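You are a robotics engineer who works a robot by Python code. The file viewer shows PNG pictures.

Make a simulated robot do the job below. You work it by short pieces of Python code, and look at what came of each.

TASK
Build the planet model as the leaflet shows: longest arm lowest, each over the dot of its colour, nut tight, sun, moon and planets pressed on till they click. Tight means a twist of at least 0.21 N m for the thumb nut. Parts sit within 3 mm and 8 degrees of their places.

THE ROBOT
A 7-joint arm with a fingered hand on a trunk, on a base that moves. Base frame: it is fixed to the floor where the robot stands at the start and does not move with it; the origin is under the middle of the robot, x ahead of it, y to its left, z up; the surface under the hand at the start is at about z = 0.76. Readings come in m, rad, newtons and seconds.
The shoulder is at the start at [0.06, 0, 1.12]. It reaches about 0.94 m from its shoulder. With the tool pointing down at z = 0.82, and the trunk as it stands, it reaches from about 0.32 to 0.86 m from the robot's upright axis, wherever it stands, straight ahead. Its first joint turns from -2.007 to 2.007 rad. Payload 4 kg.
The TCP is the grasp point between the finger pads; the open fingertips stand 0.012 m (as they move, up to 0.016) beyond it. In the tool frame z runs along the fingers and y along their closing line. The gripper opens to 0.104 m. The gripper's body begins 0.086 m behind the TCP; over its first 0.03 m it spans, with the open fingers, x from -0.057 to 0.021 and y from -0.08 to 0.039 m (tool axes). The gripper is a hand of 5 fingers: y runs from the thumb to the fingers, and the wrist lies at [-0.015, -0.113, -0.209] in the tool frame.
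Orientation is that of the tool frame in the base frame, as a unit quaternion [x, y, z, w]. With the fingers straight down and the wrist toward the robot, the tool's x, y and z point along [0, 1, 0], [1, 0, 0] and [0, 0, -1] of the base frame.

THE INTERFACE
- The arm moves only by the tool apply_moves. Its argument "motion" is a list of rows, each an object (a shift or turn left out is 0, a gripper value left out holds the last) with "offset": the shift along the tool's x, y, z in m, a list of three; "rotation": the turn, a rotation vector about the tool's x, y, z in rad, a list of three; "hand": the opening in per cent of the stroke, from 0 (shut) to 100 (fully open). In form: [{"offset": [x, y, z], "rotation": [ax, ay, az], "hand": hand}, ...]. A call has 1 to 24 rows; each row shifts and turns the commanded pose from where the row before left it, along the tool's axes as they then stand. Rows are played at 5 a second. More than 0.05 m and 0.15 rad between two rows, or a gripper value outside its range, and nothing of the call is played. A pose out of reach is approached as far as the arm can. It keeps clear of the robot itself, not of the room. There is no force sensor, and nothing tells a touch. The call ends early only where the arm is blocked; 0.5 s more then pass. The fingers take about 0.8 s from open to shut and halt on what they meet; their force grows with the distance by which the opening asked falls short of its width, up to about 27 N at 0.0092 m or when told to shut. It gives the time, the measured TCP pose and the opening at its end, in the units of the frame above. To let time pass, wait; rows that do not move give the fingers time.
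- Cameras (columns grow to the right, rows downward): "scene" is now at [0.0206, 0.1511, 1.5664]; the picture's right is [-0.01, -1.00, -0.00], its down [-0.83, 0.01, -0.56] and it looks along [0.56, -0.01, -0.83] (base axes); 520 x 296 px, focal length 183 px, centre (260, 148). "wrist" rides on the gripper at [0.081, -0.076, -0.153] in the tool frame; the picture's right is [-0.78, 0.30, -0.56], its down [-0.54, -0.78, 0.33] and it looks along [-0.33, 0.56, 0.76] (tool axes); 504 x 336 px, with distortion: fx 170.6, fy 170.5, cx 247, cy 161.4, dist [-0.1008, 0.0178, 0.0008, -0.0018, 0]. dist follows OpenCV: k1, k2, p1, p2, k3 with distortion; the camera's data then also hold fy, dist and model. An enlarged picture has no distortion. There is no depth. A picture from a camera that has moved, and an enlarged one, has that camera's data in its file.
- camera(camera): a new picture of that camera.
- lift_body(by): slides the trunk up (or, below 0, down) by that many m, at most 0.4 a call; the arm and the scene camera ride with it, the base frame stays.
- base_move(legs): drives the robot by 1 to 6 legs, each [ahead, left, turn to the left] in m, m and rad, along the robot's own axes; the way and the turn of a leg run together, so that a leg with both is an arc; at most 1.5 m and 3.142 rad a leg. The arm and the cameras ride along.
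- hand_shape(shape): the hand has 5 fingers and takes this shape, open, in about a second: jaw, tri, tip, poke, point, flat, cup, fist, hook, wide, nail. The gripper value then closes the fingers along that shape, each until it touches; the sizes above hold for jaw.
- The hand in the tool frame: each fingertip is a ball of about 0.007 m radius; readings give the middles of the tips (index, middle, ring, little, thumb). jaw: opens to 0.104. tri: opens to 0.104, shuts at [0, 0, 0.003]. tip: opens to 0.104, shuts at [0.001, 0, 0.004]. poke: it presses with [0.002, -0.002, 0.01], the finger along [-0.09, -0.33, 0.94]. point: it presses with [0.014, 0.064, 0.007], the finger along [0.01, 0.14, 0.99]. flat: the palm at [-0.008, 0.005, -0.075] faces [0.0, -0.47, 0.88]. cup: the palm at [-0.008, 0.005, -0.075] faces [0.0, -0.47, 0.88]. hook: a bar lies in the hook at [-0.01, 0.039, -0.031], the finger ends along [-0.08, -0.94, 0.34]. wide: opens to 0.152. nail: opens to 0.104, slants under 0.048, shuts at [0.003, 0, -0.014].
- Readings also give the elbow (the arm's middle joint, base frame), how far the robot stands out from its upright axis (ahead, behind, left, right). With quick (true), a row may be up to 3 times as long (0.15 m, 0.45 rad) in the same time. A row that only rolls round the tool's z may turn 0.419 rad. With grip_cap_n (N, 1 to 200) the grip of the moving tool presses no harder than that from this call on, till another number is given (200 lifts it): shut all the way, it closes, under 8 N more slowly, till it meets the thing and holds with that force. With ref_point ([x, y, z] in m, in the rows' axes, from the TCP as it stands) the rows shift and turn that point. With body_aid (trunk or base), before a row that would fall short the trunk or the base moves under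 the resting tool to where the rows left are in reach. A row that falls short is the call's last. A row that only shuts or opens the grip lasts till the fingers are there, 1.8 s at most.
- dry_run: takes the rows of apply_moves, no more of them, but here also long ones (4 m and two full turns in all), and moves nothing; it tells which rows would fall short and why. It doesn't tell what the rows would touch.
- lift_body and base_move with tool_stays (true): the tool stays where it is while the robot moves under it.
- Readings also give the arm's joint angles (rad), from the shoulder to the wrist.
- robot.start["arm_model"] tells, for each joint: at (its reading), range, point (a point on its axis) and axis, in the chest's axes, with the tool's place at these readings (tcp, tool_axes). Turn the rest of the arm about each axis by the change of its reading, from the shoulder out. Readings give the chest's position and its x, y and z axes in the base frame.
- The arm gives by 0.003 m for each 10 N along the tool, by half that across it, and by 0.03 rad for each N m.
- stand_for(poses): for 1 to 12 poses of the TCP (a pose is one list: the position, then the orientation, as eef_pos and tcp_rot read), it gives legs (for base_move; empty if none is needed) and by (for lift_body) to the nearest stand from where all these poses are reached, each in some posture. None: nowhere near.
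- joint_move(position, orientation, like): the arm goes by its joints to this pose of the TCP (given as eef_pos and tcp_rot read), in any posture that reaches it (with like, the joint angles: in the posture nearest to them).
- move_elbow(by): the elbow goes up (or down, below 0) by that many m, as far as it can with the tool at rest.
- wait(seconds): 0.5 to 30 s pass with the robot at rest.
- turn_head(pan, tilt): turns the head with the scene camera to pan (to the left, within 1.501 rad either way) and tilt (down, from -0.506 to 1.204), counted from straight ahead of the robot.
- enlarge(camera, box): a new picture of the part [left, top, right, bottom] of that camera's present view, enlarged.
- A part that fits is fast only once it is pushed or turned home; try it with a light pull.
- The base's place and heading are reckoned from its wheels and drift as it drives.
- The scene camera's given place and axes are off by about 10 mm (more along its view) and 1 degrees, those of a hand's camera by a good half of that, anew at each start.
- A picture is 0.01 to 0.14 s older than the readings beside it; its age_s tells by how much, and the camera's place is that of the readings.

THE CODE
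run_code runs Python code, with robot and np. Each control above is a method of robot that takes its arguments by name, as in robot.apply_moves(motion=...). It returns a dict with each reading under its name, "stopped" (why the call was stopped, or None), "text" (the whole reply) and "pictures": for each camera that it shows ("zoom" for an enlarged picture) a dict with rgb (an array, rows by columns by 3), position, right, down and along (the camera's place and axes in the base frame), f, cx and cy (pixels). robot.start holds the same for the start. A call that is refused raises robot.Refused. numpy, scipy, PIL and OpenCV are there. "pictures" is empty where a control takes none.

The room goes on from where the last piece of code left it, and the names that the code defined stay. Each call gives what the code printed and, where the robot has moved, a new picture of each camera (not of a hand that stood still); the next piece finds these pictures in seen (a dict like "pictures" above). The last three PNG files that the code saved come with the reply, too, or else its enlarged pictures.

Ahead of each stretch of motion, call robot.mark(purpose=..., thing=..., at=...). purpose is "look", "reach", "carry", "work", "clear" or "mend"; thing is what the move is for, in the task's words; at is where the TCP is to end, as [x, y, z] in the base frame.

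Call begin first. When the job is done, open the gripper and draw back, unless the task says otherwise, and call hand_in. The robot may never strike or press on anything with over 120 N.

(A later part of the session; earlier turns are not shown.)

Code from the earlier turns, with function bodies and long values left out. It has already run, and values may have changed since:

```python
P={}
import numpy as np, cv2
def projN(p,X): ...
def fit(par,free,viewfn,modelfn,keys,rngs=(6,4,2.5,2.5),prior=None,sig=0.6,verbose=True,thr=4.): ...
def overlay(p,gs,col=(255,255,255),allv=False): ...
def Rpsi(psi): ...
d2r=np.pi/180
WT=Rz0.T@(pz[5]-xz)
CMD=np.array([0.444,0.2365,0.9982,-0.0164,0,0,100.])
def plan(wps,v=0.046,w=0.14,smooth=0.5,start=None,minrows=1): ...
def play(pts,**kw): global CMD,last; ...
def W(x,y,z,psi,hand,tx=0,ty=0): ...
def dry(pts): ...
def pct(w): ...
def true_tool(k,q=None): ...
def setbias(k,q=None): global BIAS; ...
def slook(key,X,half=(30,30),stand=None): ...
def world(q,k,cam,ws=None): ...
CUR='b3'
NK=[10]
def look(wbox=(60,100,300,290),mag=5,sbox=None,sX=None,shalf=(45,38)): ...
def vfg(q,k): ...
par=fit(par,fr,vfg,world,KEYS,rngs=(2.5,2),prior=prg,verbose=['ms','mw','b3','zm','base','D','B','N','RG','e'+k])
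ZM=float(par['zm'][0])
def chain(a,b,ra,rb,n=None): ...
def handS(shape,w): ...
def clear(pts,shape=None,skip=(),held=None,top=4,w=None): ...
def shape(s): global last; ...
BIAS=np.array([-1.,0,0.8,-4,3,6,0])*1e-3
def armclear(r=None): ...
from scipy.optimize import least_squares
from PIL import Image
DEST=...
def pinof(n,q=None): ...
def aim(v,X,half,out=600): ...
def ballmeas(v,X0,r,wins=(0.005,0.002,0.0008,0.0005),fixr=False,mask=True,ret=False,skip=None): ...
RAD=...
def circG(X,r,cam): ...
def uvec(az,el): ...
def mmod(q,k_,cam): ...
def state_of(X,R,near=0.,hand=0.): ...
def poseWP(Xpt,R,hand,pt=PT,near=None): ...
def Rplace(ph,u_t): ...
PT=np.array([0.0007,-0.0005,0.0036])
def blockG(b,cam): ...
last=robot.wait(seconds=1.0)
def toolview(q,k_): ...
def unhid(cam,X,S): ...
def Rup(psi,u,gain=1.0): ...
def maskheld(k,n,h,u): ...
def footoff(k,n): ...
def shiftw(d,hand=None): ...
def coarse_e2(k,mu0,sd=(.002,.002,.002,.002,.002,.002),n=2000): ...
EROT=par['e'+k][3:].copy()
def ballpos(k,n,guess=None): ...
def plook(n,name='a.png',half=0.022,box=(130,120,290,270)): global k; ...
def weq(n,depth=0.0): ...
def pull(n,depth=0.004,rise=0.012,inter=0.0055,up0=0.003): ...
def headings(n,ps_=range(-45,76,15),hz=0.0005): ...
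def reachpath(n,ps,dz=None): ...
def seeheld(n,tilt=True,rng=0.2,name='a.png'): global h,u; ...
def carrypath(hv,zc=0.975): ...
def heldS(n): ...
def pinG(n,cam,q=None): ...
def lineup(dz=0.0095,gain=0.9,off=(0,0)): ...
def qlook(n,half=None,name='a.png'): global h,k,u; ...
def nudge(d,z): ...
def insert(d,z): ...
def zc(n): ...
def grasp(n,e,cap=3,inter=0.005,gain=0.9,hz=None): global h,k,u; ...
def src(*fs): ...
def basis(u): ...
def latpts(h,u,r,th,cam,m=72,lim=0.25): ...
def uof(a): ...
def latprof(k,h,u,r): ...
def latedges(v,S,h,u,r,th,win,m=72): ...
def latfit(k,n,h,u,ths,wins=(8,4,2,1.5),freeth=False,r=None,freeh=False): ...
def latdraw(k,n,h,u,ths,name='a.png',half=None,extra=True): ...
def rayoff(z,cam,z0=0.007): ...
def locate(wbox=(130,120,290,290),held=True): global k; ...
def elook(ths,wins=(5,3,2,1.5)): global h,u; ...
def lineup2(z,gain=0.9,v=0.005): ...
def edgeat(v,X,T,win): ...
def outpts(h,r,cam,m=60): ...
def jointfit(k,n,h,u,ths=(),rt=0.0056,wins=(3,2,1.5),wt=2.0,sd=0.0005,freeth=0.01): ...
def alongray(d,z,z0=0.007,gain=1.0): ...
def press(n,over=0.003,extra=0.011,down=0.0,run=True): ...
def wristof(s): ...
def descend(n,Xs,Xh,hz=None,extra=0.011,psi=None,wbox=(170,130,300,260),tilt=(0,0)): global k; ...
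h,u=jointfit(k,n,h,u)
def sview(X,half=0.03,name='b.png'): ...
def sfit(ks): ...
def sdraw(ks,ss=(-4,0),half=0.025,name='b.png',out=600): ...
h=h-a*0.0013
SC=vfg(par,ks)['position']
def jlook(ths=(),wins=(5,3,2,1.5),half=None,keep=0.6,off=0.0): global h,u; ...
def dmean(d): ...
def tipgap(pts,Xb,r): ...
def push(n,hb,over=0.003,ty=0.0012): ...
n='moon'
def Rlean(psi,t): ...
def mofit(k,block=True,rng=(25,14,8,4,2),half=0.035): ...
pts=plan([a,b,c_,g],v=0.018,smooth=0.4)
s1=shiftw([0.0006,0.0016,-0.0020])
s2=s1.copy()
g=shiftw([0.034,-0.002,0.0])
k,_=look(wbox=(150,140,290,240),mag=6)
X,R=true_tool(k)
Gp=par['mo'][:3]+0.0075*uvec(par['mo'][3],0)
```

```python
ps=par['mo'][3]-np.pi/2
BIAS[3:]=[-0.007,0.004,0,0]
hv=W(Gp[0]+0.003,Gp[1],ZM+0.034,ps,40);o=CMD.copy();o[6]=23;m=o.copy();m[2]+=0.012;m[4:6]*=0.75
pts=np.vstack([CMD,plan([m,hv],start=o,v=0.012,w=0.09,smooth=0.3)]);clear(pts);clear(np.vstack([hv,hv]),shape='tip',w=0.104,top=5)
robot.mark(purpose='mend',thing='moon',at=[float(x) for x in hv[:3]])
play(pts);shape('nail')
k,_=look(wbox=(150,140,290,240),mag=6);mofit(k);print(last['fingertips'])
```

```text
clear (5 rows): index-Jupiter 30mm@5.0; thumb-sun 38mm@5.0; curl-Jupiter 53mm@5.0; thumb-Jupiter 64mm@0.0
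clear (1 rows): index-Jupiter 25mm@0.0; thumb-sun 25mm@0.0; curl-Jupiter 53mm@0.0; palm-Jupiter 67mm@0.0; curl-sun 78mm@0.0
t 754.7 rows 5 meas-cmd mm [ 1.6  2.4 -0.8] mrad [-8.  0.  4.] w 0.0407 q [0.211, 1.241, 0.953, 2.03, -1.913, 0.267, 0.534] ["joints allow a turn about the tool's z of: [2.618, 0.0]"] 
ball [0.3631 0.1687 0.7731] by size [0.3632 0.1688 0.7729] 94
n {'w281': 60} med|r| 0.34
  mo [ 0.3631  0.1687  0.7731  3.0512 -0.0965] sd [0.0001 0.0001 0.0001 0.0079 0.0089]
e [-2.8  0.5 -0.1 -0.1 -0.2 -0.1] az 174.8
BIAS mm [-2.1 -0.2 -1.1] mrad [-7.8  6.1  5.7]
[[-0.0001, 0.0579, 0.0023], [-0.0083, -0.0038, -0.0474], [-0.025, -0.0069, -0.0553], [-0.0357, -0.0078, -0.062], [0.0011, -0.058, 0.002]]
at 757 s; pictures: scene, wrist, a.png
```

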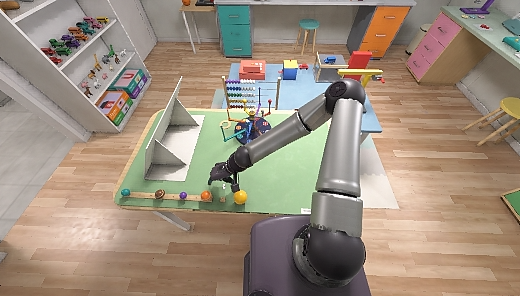

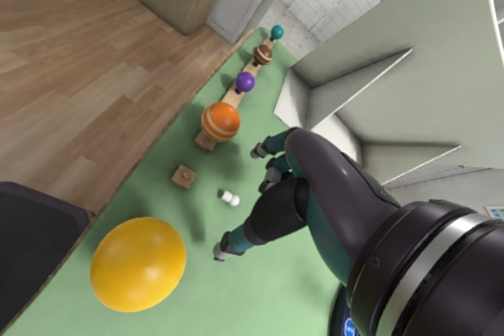

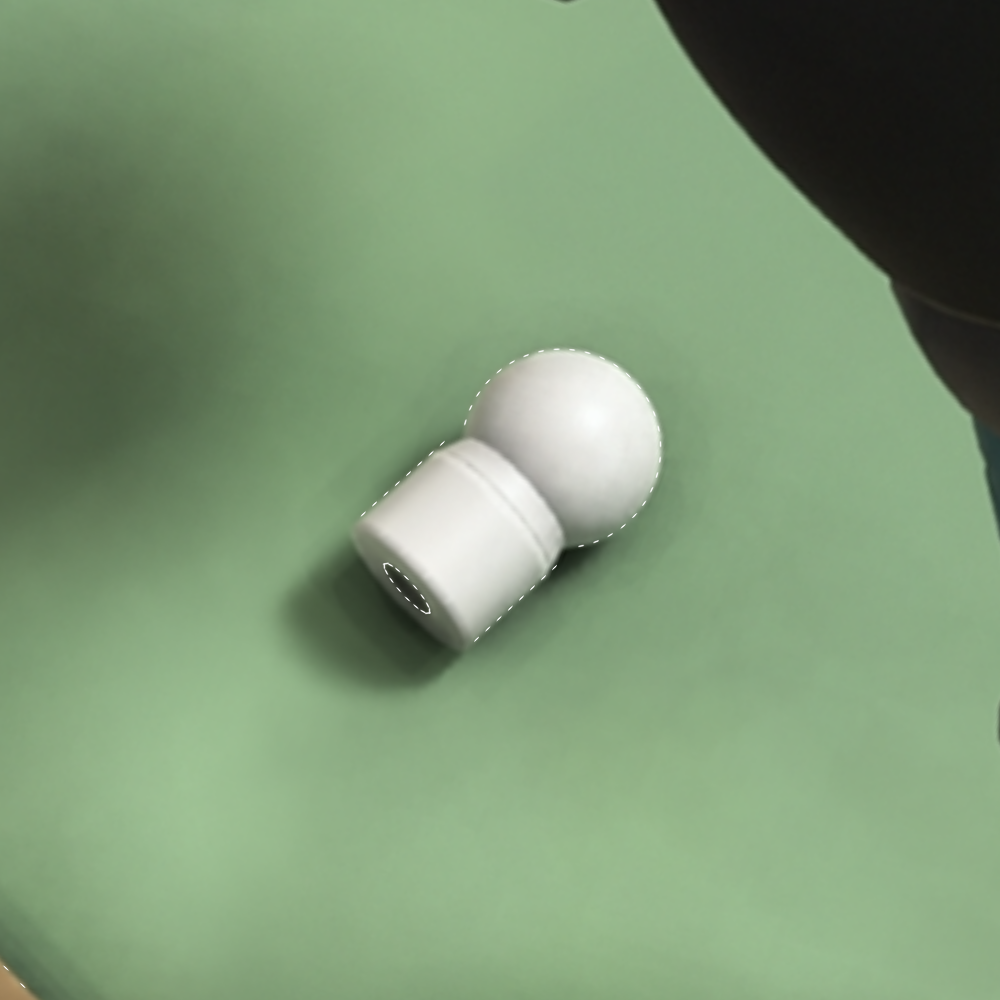

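```python
PN=np.array([0.003,0,-0.0145]);Gp=par['mo'][:3]+0.008*uvec(par['mo'][3],0);ps=par['mo'][3]-np.pi/2
BIAS[:]=[-0.0017,-0.0002,-0.0008,-0.007,0.006,0.003,0]
g=poseWP([Gp[0],Gp[1],ZM+0.0125],Rpsi(ps),pct(0.022),pt=PN);a=CMD.copy();a[6]=55;b=g.copy();b[2]=CMD[2]-0.002;b[6]=pct(0.022);c_=g.copy();c_[2]+=0.012
pts=plan([a,b,c_,g],v=0.012,smooth=0.35);print(np.round(pts[:,[2,6]],3).T);clear(pts)
robot.mark(purpose='reach',thing='moon',at=[float(x) for x in g[:3]])
play(pts)
k,_=look(wbox=(150,130,300,250),mag=6);mofit(k,half=0.045);t=np.array(last['fingertips'])[[0,4]];print(t)
X,R=true_tool(k);Gp=par['mo'][:3]+0.008*uvec(par['mo'][3],0);print('pinch - waist',np.round((X+R@t.mean(0)-Gp)*1e3,1),'heights',np.round(((X+t@R.T)[:,2]-ZM)*1e3,1))
```

```text
[[  0.8     0.8     0.8     0.799   0.792   0.782   0.771   0.765]
 [100.     84.083  58.     32.483  21.488  21.154  21.154  21.154]]
clear (7 rows): index-Jupiter 21mm@6.3; thumb-sun 25mm@0.0; palm-Jupiter 41mm@7.0; curl-Jupiter 43mm@7.0
t 760.0 rows 7 meas-cmd mm [-0.9  4.3 -0.3] mrad [-9.  2.  1.] w 0.0268 q [0.241, 1.412, 0.972, 2.002, -2.126, 0.368, 0.627] ["joints allow a turn about the tool's z of: [1.396, -0.175]"] 
ball [0.363  0.1688 0.7731] by size [0.3626 0.1685 0.7738] 39
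n {'w282': 43} med|r| 0.31
  mo [ 0.363   0.1688  0.7731  3.0562 -0.0964] sd [0.0001 0.0001 0.0001 0.0076 0.0089]
e [-1.2  0.8 -0.5 -0.1 -0.  -0.1] az 175.1
BIAS mm [-3.2  2.2 -2.6] mrad [-4.6  3.3  1.1]
[[ 0.002   0.0187 -0.0136]
 [ 0.0017 -0.0226 -0.015 ]]
pinch - waist [-0.5  0.4  3.5] heights [ 9.8 11.3]
at 760 s; pictures: scene, wrist, a.png
```

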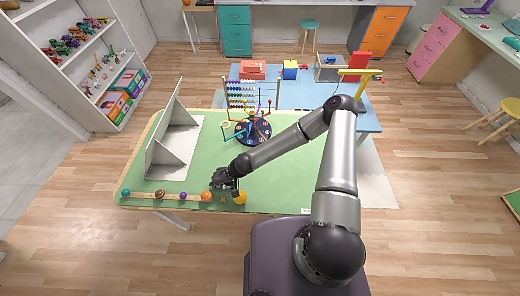

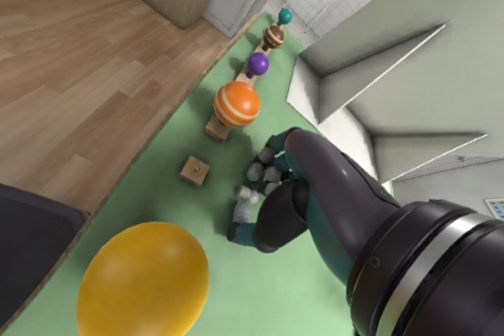

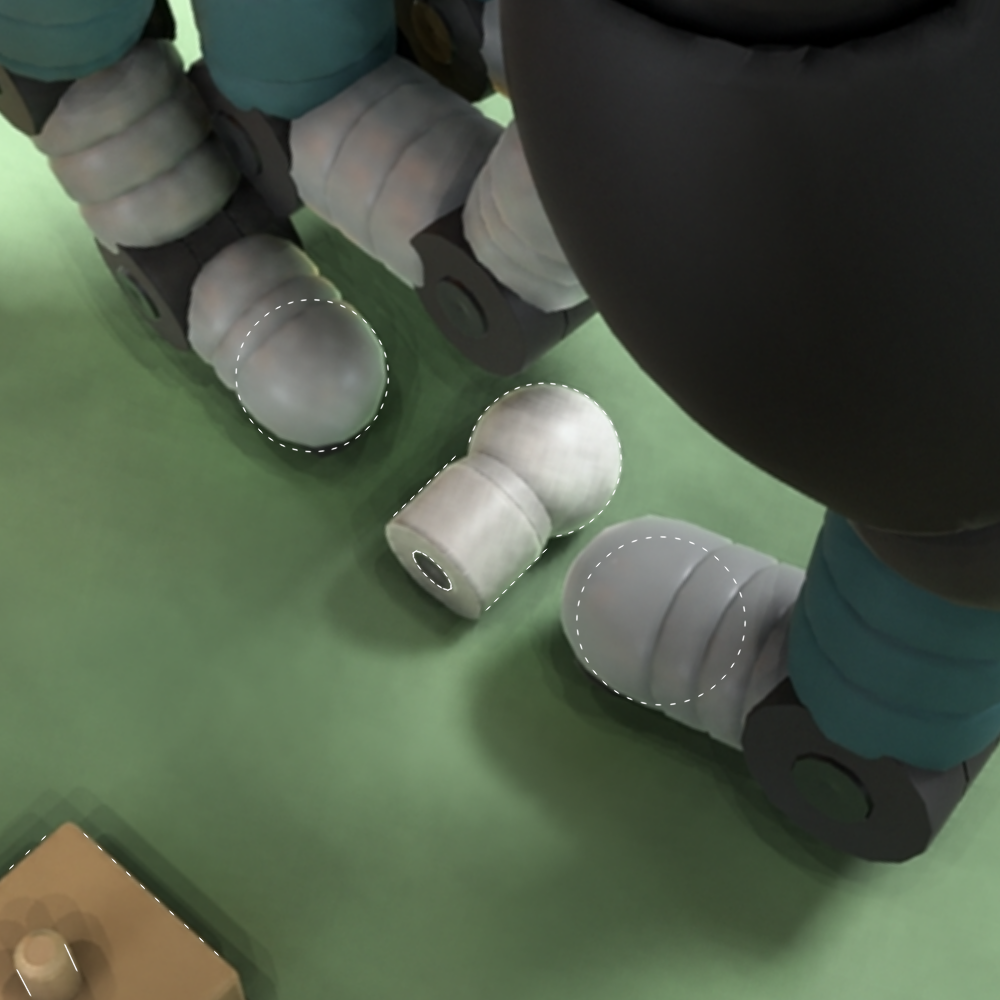

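```python
s1=shiftw([0.0006,-0.0012,-0.0027]);s2=s1.copy();s2[6]=0
play(np.vstack([CMD,s1,s1,s2,s2]),grip_cap_n=4)
k,_=look(wbox=(150,130,300,250),mag=6);t=np.array(last['fingertips'])[[0,4]];print(t)
par.update(fit(par,{'e'+k:[.0015]*3+[.001]*3},vfg,lambda q,k_,cam:[blockG(q['blk'],cam)],[k],rngs=(12,6,3,2),verbose=False));setbias(k)
X,R=true_tool(k);print('heights',np.round(((X+t@R.T)[:,2]-ZM)*1e3,1))
c=aim(vfg(par,k),Gp,0.028,900);c['rgb']=np.clip((c['rgb']/255)**0.75*255*1.1,0,255).astype(np.uint8)
Image.fromarray(np.hstack([c['rgb'],overlay(c,mmod(par,k,c['position'])+[circG(X+R@t_,0.007,c['position']) for t_ in t])])).save('a.png')
```

```text
t 761.7 rows 4 meas-cmd mm [0.3 2.4 1.2] mrad [-9.  2.  1.] w 0.0088 q [0.246, 1.414, 0.965, 2.0, -2.128, 0.361, 0.62] ["joints allow a turn about the tool's z of: [1.396, -0.175]"] 
[[ 0.0036  0.0101 -0.0134]
 [ 0.0032 -0.0136 -0.0155]]
BIAS mm [-1.8  2.4 -3.3] mrad [-4.3  4.8  1.2]
heights [6.2 8.3]
at 764 s; pictures: scene, wrist, a.png
```

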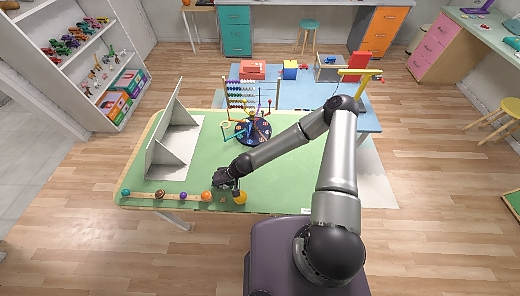

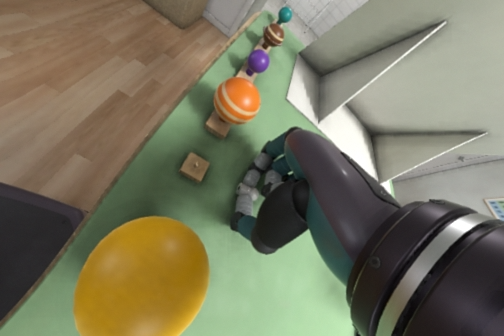

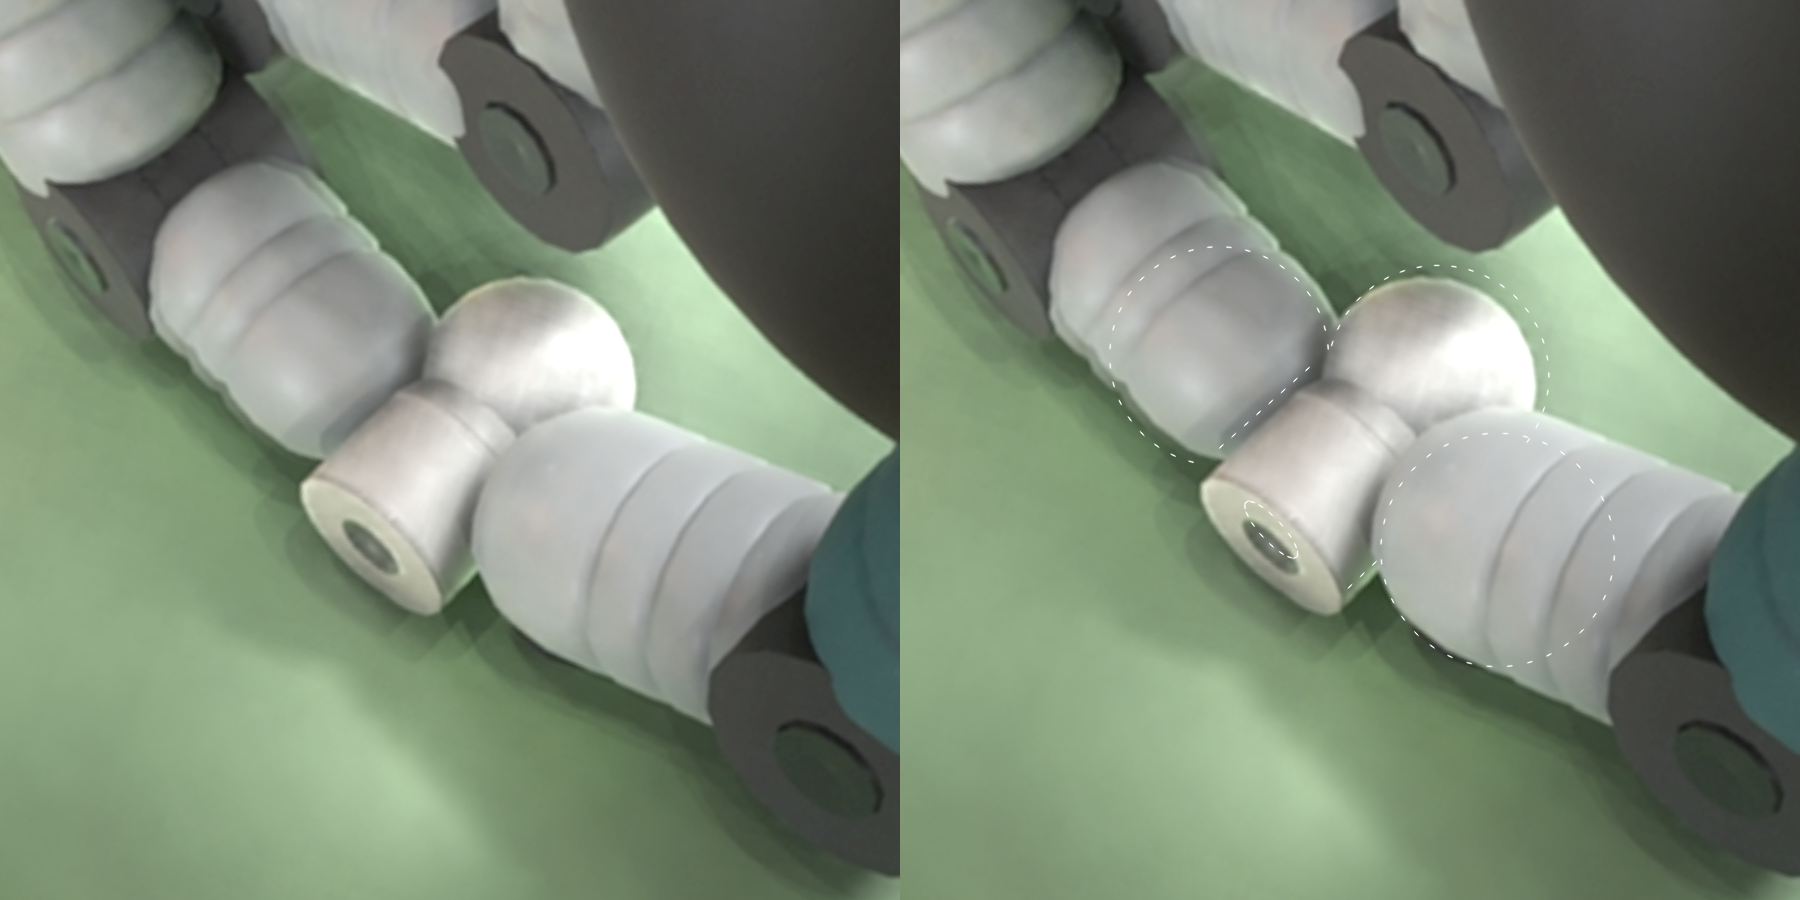

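```python
robot.mark(purpose='carry',thing='moon',at=[float(x) for x in pinof('moon')+[0,0,0.015]])
X,R=true_tool(k);par['hm']=np.r_[R.T@(par['mo'][:3]-X),0,0];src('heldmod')
def tilefit():
    global h,u
    vt=toolview(par,k);a,d,ni=ballmeas(vt,h,RAD[n],wins=(0.003,0.0012,0.0006,0.0005),mask=False);print('by size',np.round((vt['position']+a*d)*1e3,2),ni)
h=par['hm'][:3].copy();tilefit();k0=k
play(np.vstack([CMD,shiftw([0,0,0.004]),shiftw([0,0,0.010]),shiftw([0,0,0.016])]))
k,_=look(wbox=(190,150,290,240),mag=6);print(np.array(last['fingertips'])[[0,4]]);tilefit()
Is=[]
for kk in (k0,k):
    c=aim(toolview(par,kk),h+[0.008,0,0],0.022,900);Is.append(np.clip((c['rgb']/255)**0.9*255,0,255).astype(np.uint8))
Image.fromarray(np.hstack(Is)).save('a.png')
```

```text
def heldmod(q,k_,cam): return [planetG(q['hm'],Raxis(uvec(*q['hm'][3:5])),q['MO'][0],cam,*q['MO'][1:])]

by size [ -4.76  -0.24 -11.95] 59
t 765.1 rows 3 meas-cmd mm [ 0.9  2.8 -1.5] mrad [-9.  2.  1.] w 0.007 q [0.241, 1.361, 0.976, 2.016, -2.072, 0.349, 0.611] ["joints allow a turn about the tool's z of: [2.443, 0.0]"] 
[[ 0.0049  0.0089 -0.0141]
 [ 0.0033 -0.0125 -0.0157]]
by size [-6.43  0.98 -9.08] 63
at 765 s; pictures: scene, wrist, a.png
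```

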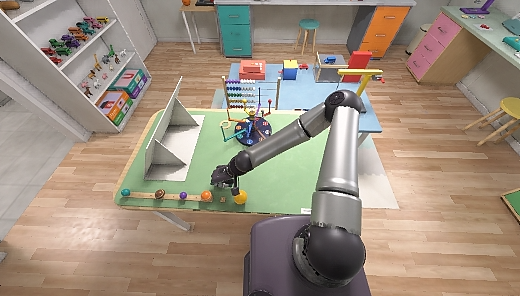

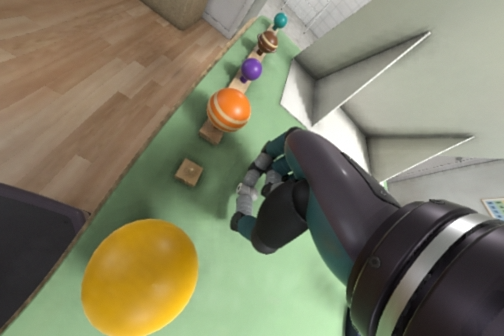

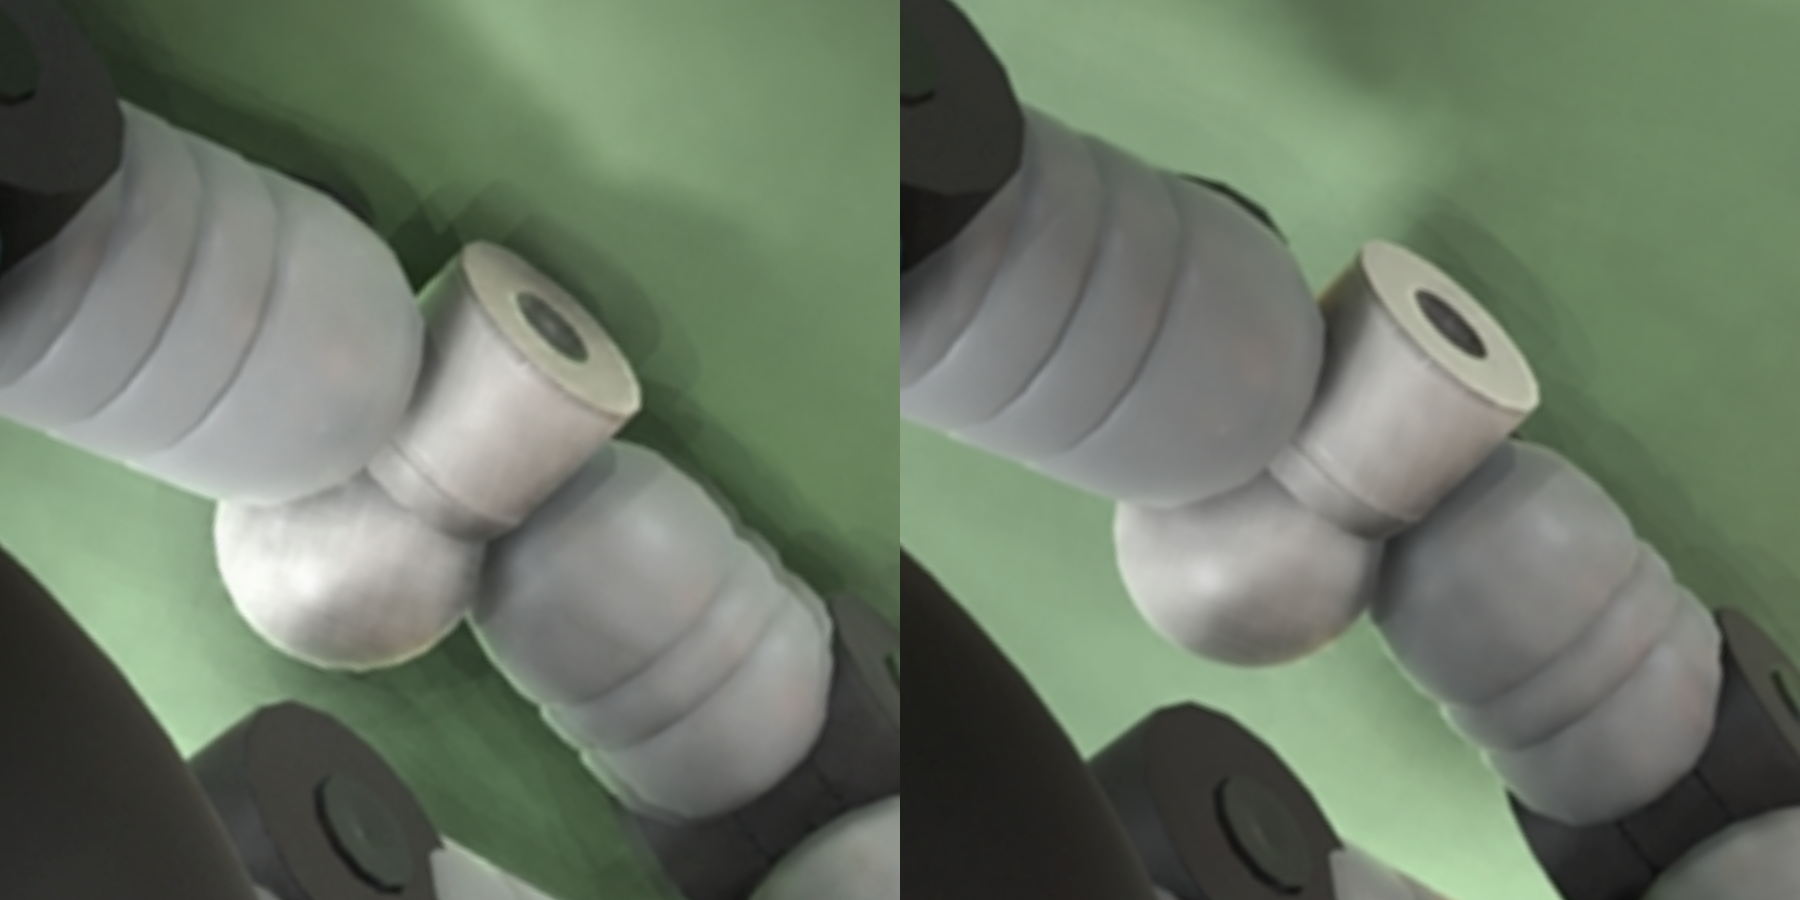

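```python
def moonparts(p,cam):
    "p: ball xyz, az, el of the axis, r, rt, rb"
    uu=uvec(p[3],p[4]);hh=p[:3];F=hh+uu*0.015;w=F-cam;e1=np.cross(w,uu);e1/=np.linalg.norm(e1);e2=np.cross(uu,e1);th=np.arange(36)*np.pi/18
    C=np.outer(np.cos(th),e1)+np.outer(np.sin(th),e2);T=-np.outer(np.sin(th),e1)+np.outer(np.cos(th),e2);s=np.linspace(0.0078,0.014,6)[:,None]
    return [outpts(hh,p[5],cam),(np.vstack([hh+uu*s+p[6]*e1,hh+uu*s-p[6]*e1]),np.tile(uu,(12,1))),(F+p[6]*C,T),(F+p[7]*C,T)]
def moonfit(v,p,S,wins=(5,3,2,1.5),sd=0.0003,sds=(5e-5,5e-5,1e-4),draw=None,extra=None,ao=None):
    cam=v['position'];p0=p.copy();a0=(p[:3]-cam)/np.linalg.norm(p[:3]-cam)
    for win in wins:
        E=[];uu=uvec(p[3],p[4])
        for j,(X,T) in enumerate(moonparts(p,cam)):
            ok=unhid(cam,X,S)
            if j==0: ok&=unhid(cam,X+a0*0.02,chain(p[:3]+uu*.005,p[:3]+uu*.012,.0062,.0062))
            Q,gm=edgeat(v,X,T,win);ok&=gm>2;E.append((Q[ok],ok,np.sqrt(np.minimum(gm[ok],8)/8)))
        def res(p):
            out=[]
            for (X,T),(Q,ok,w) in zip(moonparts(p,cam),E):
                if ok.any(): uv=projN(v,X[ok]);t=projN(v,X[ok]+T[ok]*1e-4)-uv;t/=np.linalg.norm(t,axis=1,keepdims=True);out.append(((Q-uv)*np.c_[-t[:,1],t[:,0]]).sum(1)*w/0.35)
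            return np.r_[np.concatenate(out),(p[:3]-p0[:3])@a0/sd*3,(p[5:]-p0[5:])/np.array(sds)*3]
        s=least_squares(res,p,loss='soft_l1',x_scale=[1e-4]*3+[.01,.01]+[1e-4]*3);p=s.x
    print('ball',np.round(p[:3]*1e3,2),'az,el',np.round(np.degrees(p[3:5]),1),'radii',np.round(p[5:]*1e3,2),'foot',np.round((p[:3]+uvec(p[3],p[4])*0.015)*1e3,2),[int(e[1].sum()) for e in E])
    return p
def moondraw(v,p,name='a.png',half=0.02,extra=None,off=0.011):
    c=aim(v,p[:3]+uvec(p[3],p[4])*off,half,900);c['rgb']=np.clip((c['rgb']/255)**0.85*255*1.05,0,255).astype(np.uint8);I=overlay(c,extra(c['position']) if extra else [],allv=True).copy() if extra else c['rgb'].copy()
    for X,T in moonparts(p,c['position']):
        for q_ in projN(c,X): cv2.circle(I,(int(q_[0]),int(q_[1])),2,(255,0,0),-1)
    Image.fromarray(np.hstack([c['rgb'],I])).save(name)
def nailocc(t): return np.vstack([chain(t[4],t[4]+[-.003,-.02,0],.0086,.0095),chain(t[0],t[0]+[0,.018,0],.007,.008)])
# sizes from the pictures on the mat
for kk in ('w281','w282'):
    moonfit(vfg(par,kk),np.r_[par['mo'],0.007,0.0056,0.0023],np.zeros((1,4))+[0,0,0,1e-4],sd=1e-5,sds=(1e-3,1e-3,1e-3))
MP=np.r_[-0.00476,-0.00024,-0.01195,0,0,0.007,0.0056,0.0023]
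for kk in (k0,k):
    S=nailocc(np.array(P[kk]['tips']));moonfit(toolview(par,kk),MP,S,sd=1,sds=(1e-6,1e-6,1e-3));p1=moonfit(toolview(par,kk),MP,S,sd=1e-5,sds=(1e-3,1e-3,1e-3))
moondraw(toolview(par,k),p1)
```

```text
ball [363.08 168.72 773.06] az,el [174.6  -6.2] radii [7.01 5.79 2.15] foot [348.23 170.12 771.45] [38, 12, 34, 33]
ball [363.03 168.79 773.06] az,el [174.9  -6.2] radii [7.01 5.81 2.26] foot [348.18 170.12 771.44] [38, 12, 26, 36]
ball [ -3.93  -0.93 -13.24] az,el [-0.  -0.6] radii [7.   5.6  3.01] foot [ 11.07  -0.94 -13.4 ] [26, 1, 16, 21]
ball [ -4.72  -0.26 -11.92] az,el [0.1 1. ] radii [7.03 6.1  3.22] foot [ 10.28  -0.23 -11.65] [27, 5, 22, 23]
ball [ -4.3   -0.74 -12.4 ] az,el [2.2 1.1] radii [7.   5.6  3.03] foot [ 10.68  -0.17 -12.12] [27, 3, 23, 19]
ball [ -4.69  -0.44 -11.81] az,el [2.3 2. ] radii [6.99 5.87 3.1 ] foot [ 10.29   0.17 -11.28] [26, 4, 20, 19]
at 765 s; pictures: a.png
```

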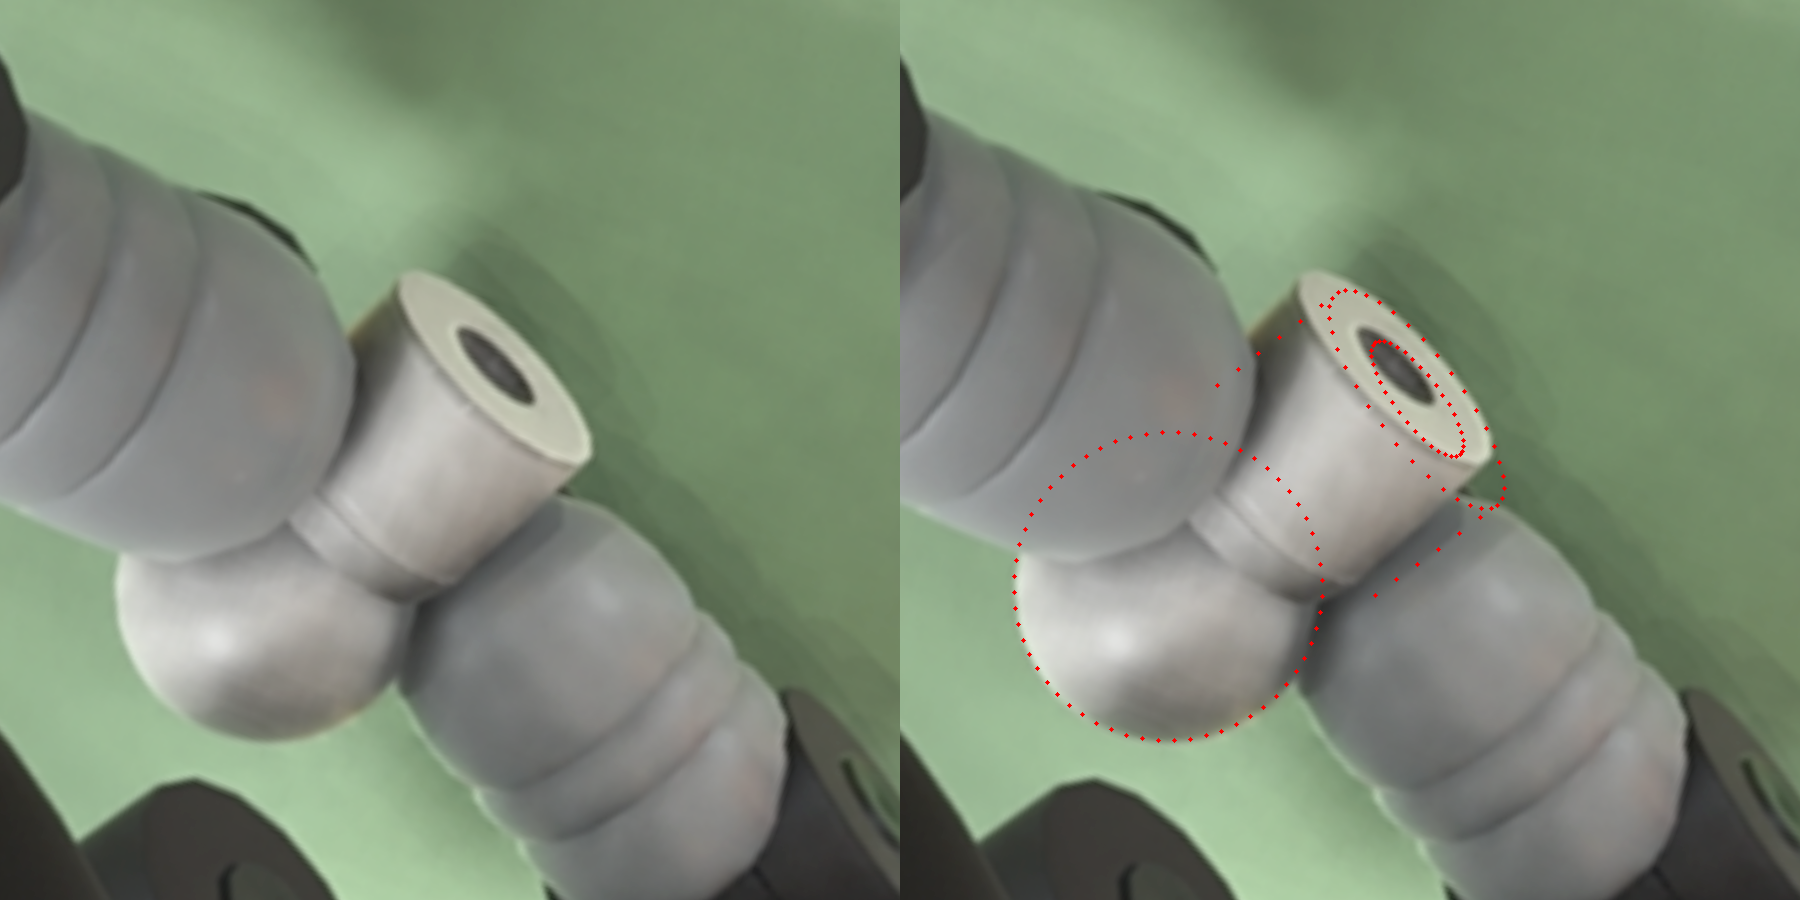

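```python
def footinit(v,p,px,half=0.02,off=0.011):
    c=aim(v,p[:3]+uvec(p[3],p[4])*off,half,900);D=c['along']+c['right']*(px[0]-450)/c['f']+c['down']*(px[1]-450)/c['f'];D/=np.linalg.norm(D);C=p[:3]-c['position']
    t=D@C-np.sqrt(0.015**2-(C@C-(D@C)**2));uu=(t*D-C)/0.015;q=p.copy();q[3]=np.arctan2(uu[1],uu[0]);q[4]=np.arcsin(uu[2]);return q
q1=footinit(toolview(par,k),p1,(495,366));q1[5:]=[0.007,0.0058,0.0022];print(np.degrees(q1[3:5]))
for kk in (k0,k):
    S=nailocc(np.array(P[kk]['tips']));p2=moonfit(toolview(par,kk),q1,S,wins=(3,2,1.5),sd=1,sds=(1e-6,1e-6,1e-3));p1=moonfit(toolview(par,kk),q1,S,wins=(3,2,1.5),sd=1e-5,sds=(1e-3,1e-3,1e-3))
moondraw(toolview(par,k),p1)
```

```text
[-2.8433  6.8389]
ball [ -4.23  -0.68 -12.75] az,el [-3.4  6. ] radii [7.   5.8  2.29] foot [ 10.66  -1.57 -11.19] [27, 6, 33, 36]
ball [ -4.62  -0.26 -11.86] az,el [-3.4  5.9] radii [7.12 5.83 2.3 ] foot [ 10.27  -1.15 -10.32] [27, 7, 34, 36]
ball [ -4.59  -0.5  -11.93] az,el [-2.9  6.7] radii [7.   5.8  2.26] foot [ 10.29  -1.26 -10.19] [27, 7, 36, 36]
ball [ -4.64  -0.42 -11.79] az,el [-3.   6.5] radii [7.02 5.77 2.26] foot [ 10.24  -1.19 -10.09] [28, 7, 36, 36]
at 765 s; pictures: a.png
```

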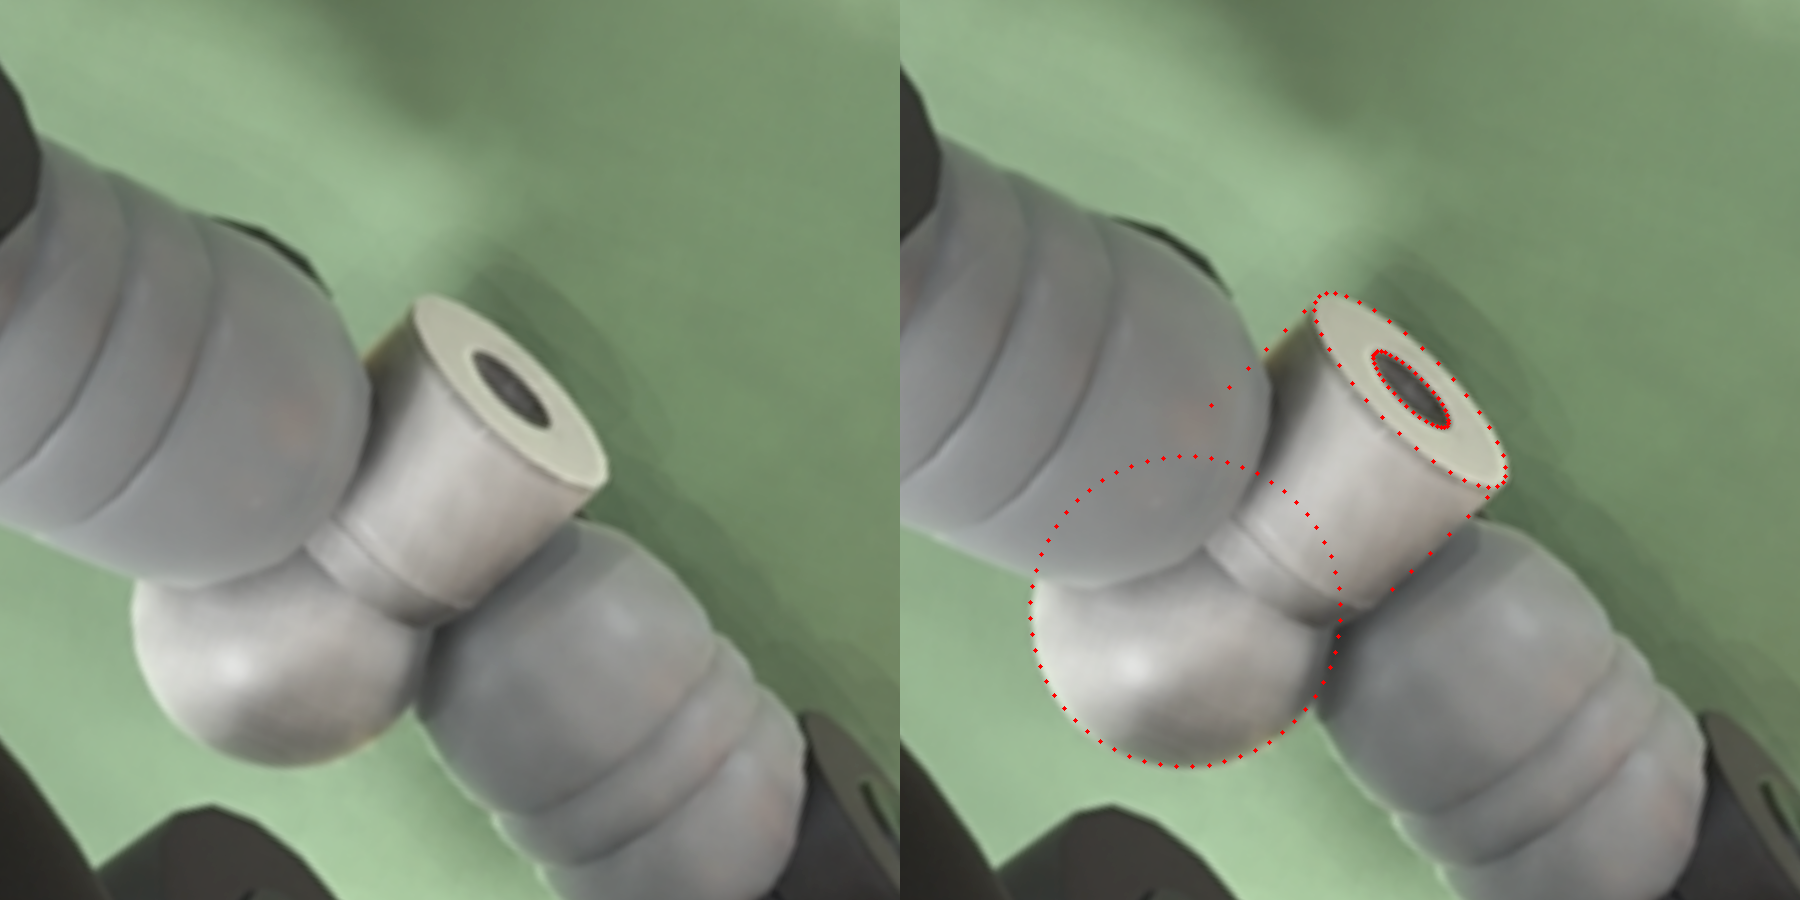

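```python
MP=0.5*(p1+p2);MP[5:]=[0.007,0.0058,0.00226];h=MP[:3].copy();u=uvec(*MP[3:5]);ft=h+0.015*u
BIAS[:]=[-0.002,0.001,-0.001,0,0,0,0]
def Wp(Xf,R,hand=0):
    return state_of(np.array(Xf)-R@ft,R,CMD[3],hand)-BIAS
for p in range(-60,61,15):
    R=Rplace(p*d2r,u);g=Wp(pinof(n)+[0,0,0.003],R);X=g[:3]+BIAS[:3]
    S=np.vstack(list(handS('nail',0.008).values()));S=np.c_[S[:,:3]@R.T+X,S[:,3]]
    T=np.array([pinof(n)+[0,y,z] for y in (-.0056,0,.0056) for z in (0.0,0.009,0.025)]);vis=unhid(SC,T,S).reshape(3,3).astype(int)
    print(p,np.round(g[3:6],2),'wrist',np.round(X+R@WT,2),vis.tolist(),end=' ');clear(np.vstack([g,g]),top=4,w=0.03)
print({a:np.round(pinof(a),3).tolist() for a in DEST})
```

```text
-60 [ 0.48 -1.26 -0.73] wrist [0.36 0.18 0.96] [[0, 1, 1], [0, 0, 1], [0, 1, 1]] clear (1 rows): index-Earth 8mm@0.0; thumb-blue 10mm@0.0; index-blue 12mm@0.0; curl-blue 22mm@0.0
-45 [ 0.74 -1.03 -1.03] wrist [0.34 0.12 0.96] [[0, 0, 1], [0, 1, 1], [1, 1, 1]] clear (1 rows): thumb-blue 10mm@0.0; index-blue 12mm@0.0; index-Earth 14mm@0.0; curl-blue 22mm@0.0
-30 [ 1.   -0.72 -1.26] wrist [0.33 0.07 0.96] [[0, 0, 1], [0, 1, 1], [1, 1, 1]] clear (1 rows): thumb-blue 10mm@0.0; index-blue 12mm@0.0; index-Earth 19mm@0.0; curl-blue 22mm@0.0
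-15 [ 1.26 -0.37 -1.41] wrist [0.34 0.01 0.96] [[0, 0, 1], [0, 0, 0], [0, 0, 0]] clear (1 rows): thumb-blue 10mm@0.0; index-blue 12mm@0.0; curl-blue 22mm@0.0; index-Earth 24mm@0.0
0 [ 1.52  0.   -1.46] wrist [ 0.36 -0.05  0.96] [[0, 0, 0], [0, 0, 0], [0, 0, 0]] clear (1 rows): thumb-blue 10mm@0.0; index-blue 12mm@0.0; thumb-Earth 21mm@0.0; curl-blue 23mm@0.0
15 [ 1.78  0.38 -1.4 ] wrist [ 0.4  -0.09  0.96] [[0, 0, 0], [0, 0, 0], [0, 0, 0]] clear (1 rows): thumb-blue 10mm@0.0; index-blue 12mm@0.0; thumb-Earth 16mm@0.0; curl-blue 23mm@0.0
30 [ 2.05  0.73 -1.26] wrist [ 0.45 -0.13  0.96] [[0, 0, 0], [0, 0, 0], [0, 0, 0]] clear (1 rows): thumb-blue 10mm@0.0; thumb-Earth 10mm@0.0; index-blue 12mm@0.0; thumb-brown 22mm@0.0
45 [ 2.31  1.03 -1.03] wrist [ 0.5  -0.15  0.96] [[0, 0, 0], [0, 0, 0], [0, 0, 0]] clear (1 rows): thumb-Earth 3mm@0.0; thumb-blue 10mm@0.0; index-blue 12mm@0.0; thumb-brown 16mm@0.0
60 [ 2.57  1.26 -0.72] wrist [ 0.56 -0.16  0.96] [[0, 0, 0], [0, 0, 0], [0, 1, 1]] clear (1 rows): thumb-Earth -5mm@0.0; palm-brown -0mm@0.0; thumb-blue 3mm@0.0; thumb-brown 7mm@0.0
{'moon': [0.56, 0.067, 0.917], 'Mercury': [0.666, -0.011, 0.917], 'Venus': [0.738, 0.076, 0.917], 'Earth': [0.593, 0.059, 0.917], 'Mars': [0.734, -0.05, 0.917], 'Jupiter': [0.707, 0.162, 0.917], 'Saturn': [0.554, -0.037, 0.917], 'Uranus': [0.59, 0.181, 0.917], 'Neptune': [0.86, -0.003, 0.917]}
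at 765 s; pictures: none, as the robot has not moved
```

```python
ph=-30*d2r;R=Rplace(ph,u);hv=Wp(pinof(n)+[0,0,0.019],R)
a=CMD.copy();a[2]=0.85;a[0]+=0.01;b=CMD+0.3*(hv-CMD);b[2]=0.925;c_=CMD+0.8*(hv-CMD);c_[2]=0.965;d_=hv.copy();d_[2]+=0.012;d_[0]-=0.006
pts=plan([a,b,c_,d_,hv],v=0.03,w=0.11,smooth=0.55);HS=np.array([[*h,0.007],[*(h+u*0.01),0.006]]);clear(pts,held=HS,top=8,w=0.008);r=dry(pts);print(len(pts))
print(robot.start['arm_model'])
```

```text
clear (18 rows): HELD-blue 10mm@18.0; thumb-blue 13mm@18.0; index-blue 14mm@18.0; HELD-Earth 16mm@18.0; index-Earth 17mm@18.0; thumb-Earth 23mm@18.0; index-Jupiter 23mm@0.0; thumb-sun 29mm@0.0
dry: every row is in reach
fingertips at the last pose, as now bent (base frame): [[0.565, 0.076, 0.943], [0.524, 0.084, 0.96], [0.518, 0.084, 0.977], [0.514, 0.085, 0.988], [0.553, 0.057, 0.943]]
19
{'at': [1.65911, 0.62238, 1.19956, 2.05059, -0.57247, 0.33249, -0.20071], 'range': [[-1.95477, 1.95477], [-0.31416, 2.70526], [-2.56563, 2.56563], [0.03491, 2.6529], [-2.86234, 2.86234], [-2.00713, 2.00713], [-3.00197, 3.00197]], 'point': [[0.0594, 0.0005, -0.0999], [0.0593, 0.0005, 0.0001], [0.0539, -0.0604, 0.0855], [0.0412, -0.2026, 0.2846], [0.1335, -0.21, 0.2216], [0.3297, -0.2256, 0.0879], [0.3719, -0.2256, 0.032]], 'axis': [[0.0006, -0.0005, -1.0], [0.9961, -0.0881, 0.0007], [-0.0519, -0.5804, 0.8127], [0.4278, 0.7225, 0.5432], [0.8245, -0.0656, -0.5621], [0.1589, 0.9801, 0.1187], [0.6021, -0.0009, -0.7984]], 'slides': [False, False, False, False, False, False, False], 'tcp': [0.4433, -0.2108, -0.1213], 'tool_axes': [[-0.0003, 1.0, -0.0013], [1.0, 0.0003, 0.0004], [0.0004, -0.0013, -1.0]]}
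at 765 s; pictures: scene, wrist
```

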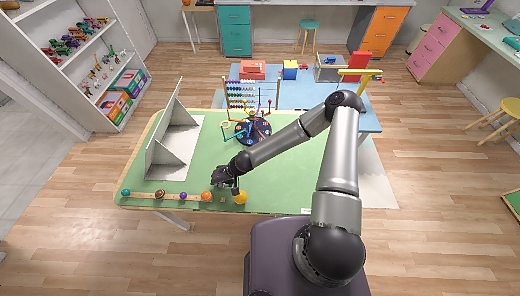

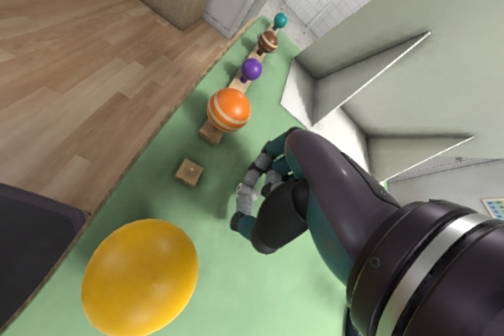

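```python
play(pts);armclear()
WB=(60,60,330,300)
def mlook(sd=0.0002,wins=(3,2,1.5),rot=None):
    global MP,h,u,ft,k
    k,_=look(wbox=WB,mag=6);maskheld(k,n,h,u)
    par['e'+k]=np.r_[0,0,0,EROT];e0=par['e'+k].copy();par['e'+k]=coarse_e2(k,e0)
    par.update(fit(par,{'e'+k:0.02},vfg,world,[k],rngs=(4,3,2),verbose=False,prior=lambda q:(q['e'+k]-e0)/np.array([.002]*3+[.004]*3),thr=3));setbias(k)
    MP=moonfit(toolview(par,k),MP,nailocc(np.array(P[k]['tips'])),wins=wins,sd=sd,sds=(1e-6,1e-6,1e-6));h=MP[:3].copy();u=uvec(*MP[3:5]);ft=h+0.015*u
    d=footoff(k,n);X,R=true_tool(k);w=R@u;moondraw(vfg(par,k),np.r_[X+R@h,np.arctan2(w[1],w[0]),np.arcsin(w[2]),MP[5:]],extra=lambda cam:pinG(n,cam),half=0.026,off=0.018);return d
d=mlook();print(np.round(par['e'+k]*1e3,1))
NK[0]+=1;ks='s%d'%NK[0];slook(ks,par['base'][:3]+[-0.04,0.0,0.08],(40,35),CUR);sfit(ks);RT=0.0058;sdraw(ks,ss=(-1.5,0),half=0.03)
```

```text
t 769.9 rows 18 meas-cmd mm [ 1.5 -1.  -3.1] mrad [-5. -5. 11.] w 0.0065 q [-0.168, 1.072, 0.543, 2.063, -2.824, 1.583, 1.213] ["joints allow a turn about the tool's z of: [1.571, -4.189]"] 
arm clear sun 99 mm swivel right 30 deg
BIAS mm [-3.9  0.8 -6. ] mrad [-14.  -15.6  14.4]
ball [ -4.29  -0.69 -11.61] az,el [-4.6  6.5] radii [7.   5.8  2.26] foot [10.56 -1.9  -9.92] [22, 5, 36, 36]
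foot - pin mm [-2.07 -0.73 13.74] lean deg [-1.2 -1.3]
[  0.8  -5.1  -4.3 -10.   -3.3   1. ]
[-9.5 -0.3 -1.6 -2.   9.8  9.6]
at 770 s; pictures: scene, wrist, a.png, b.png
```

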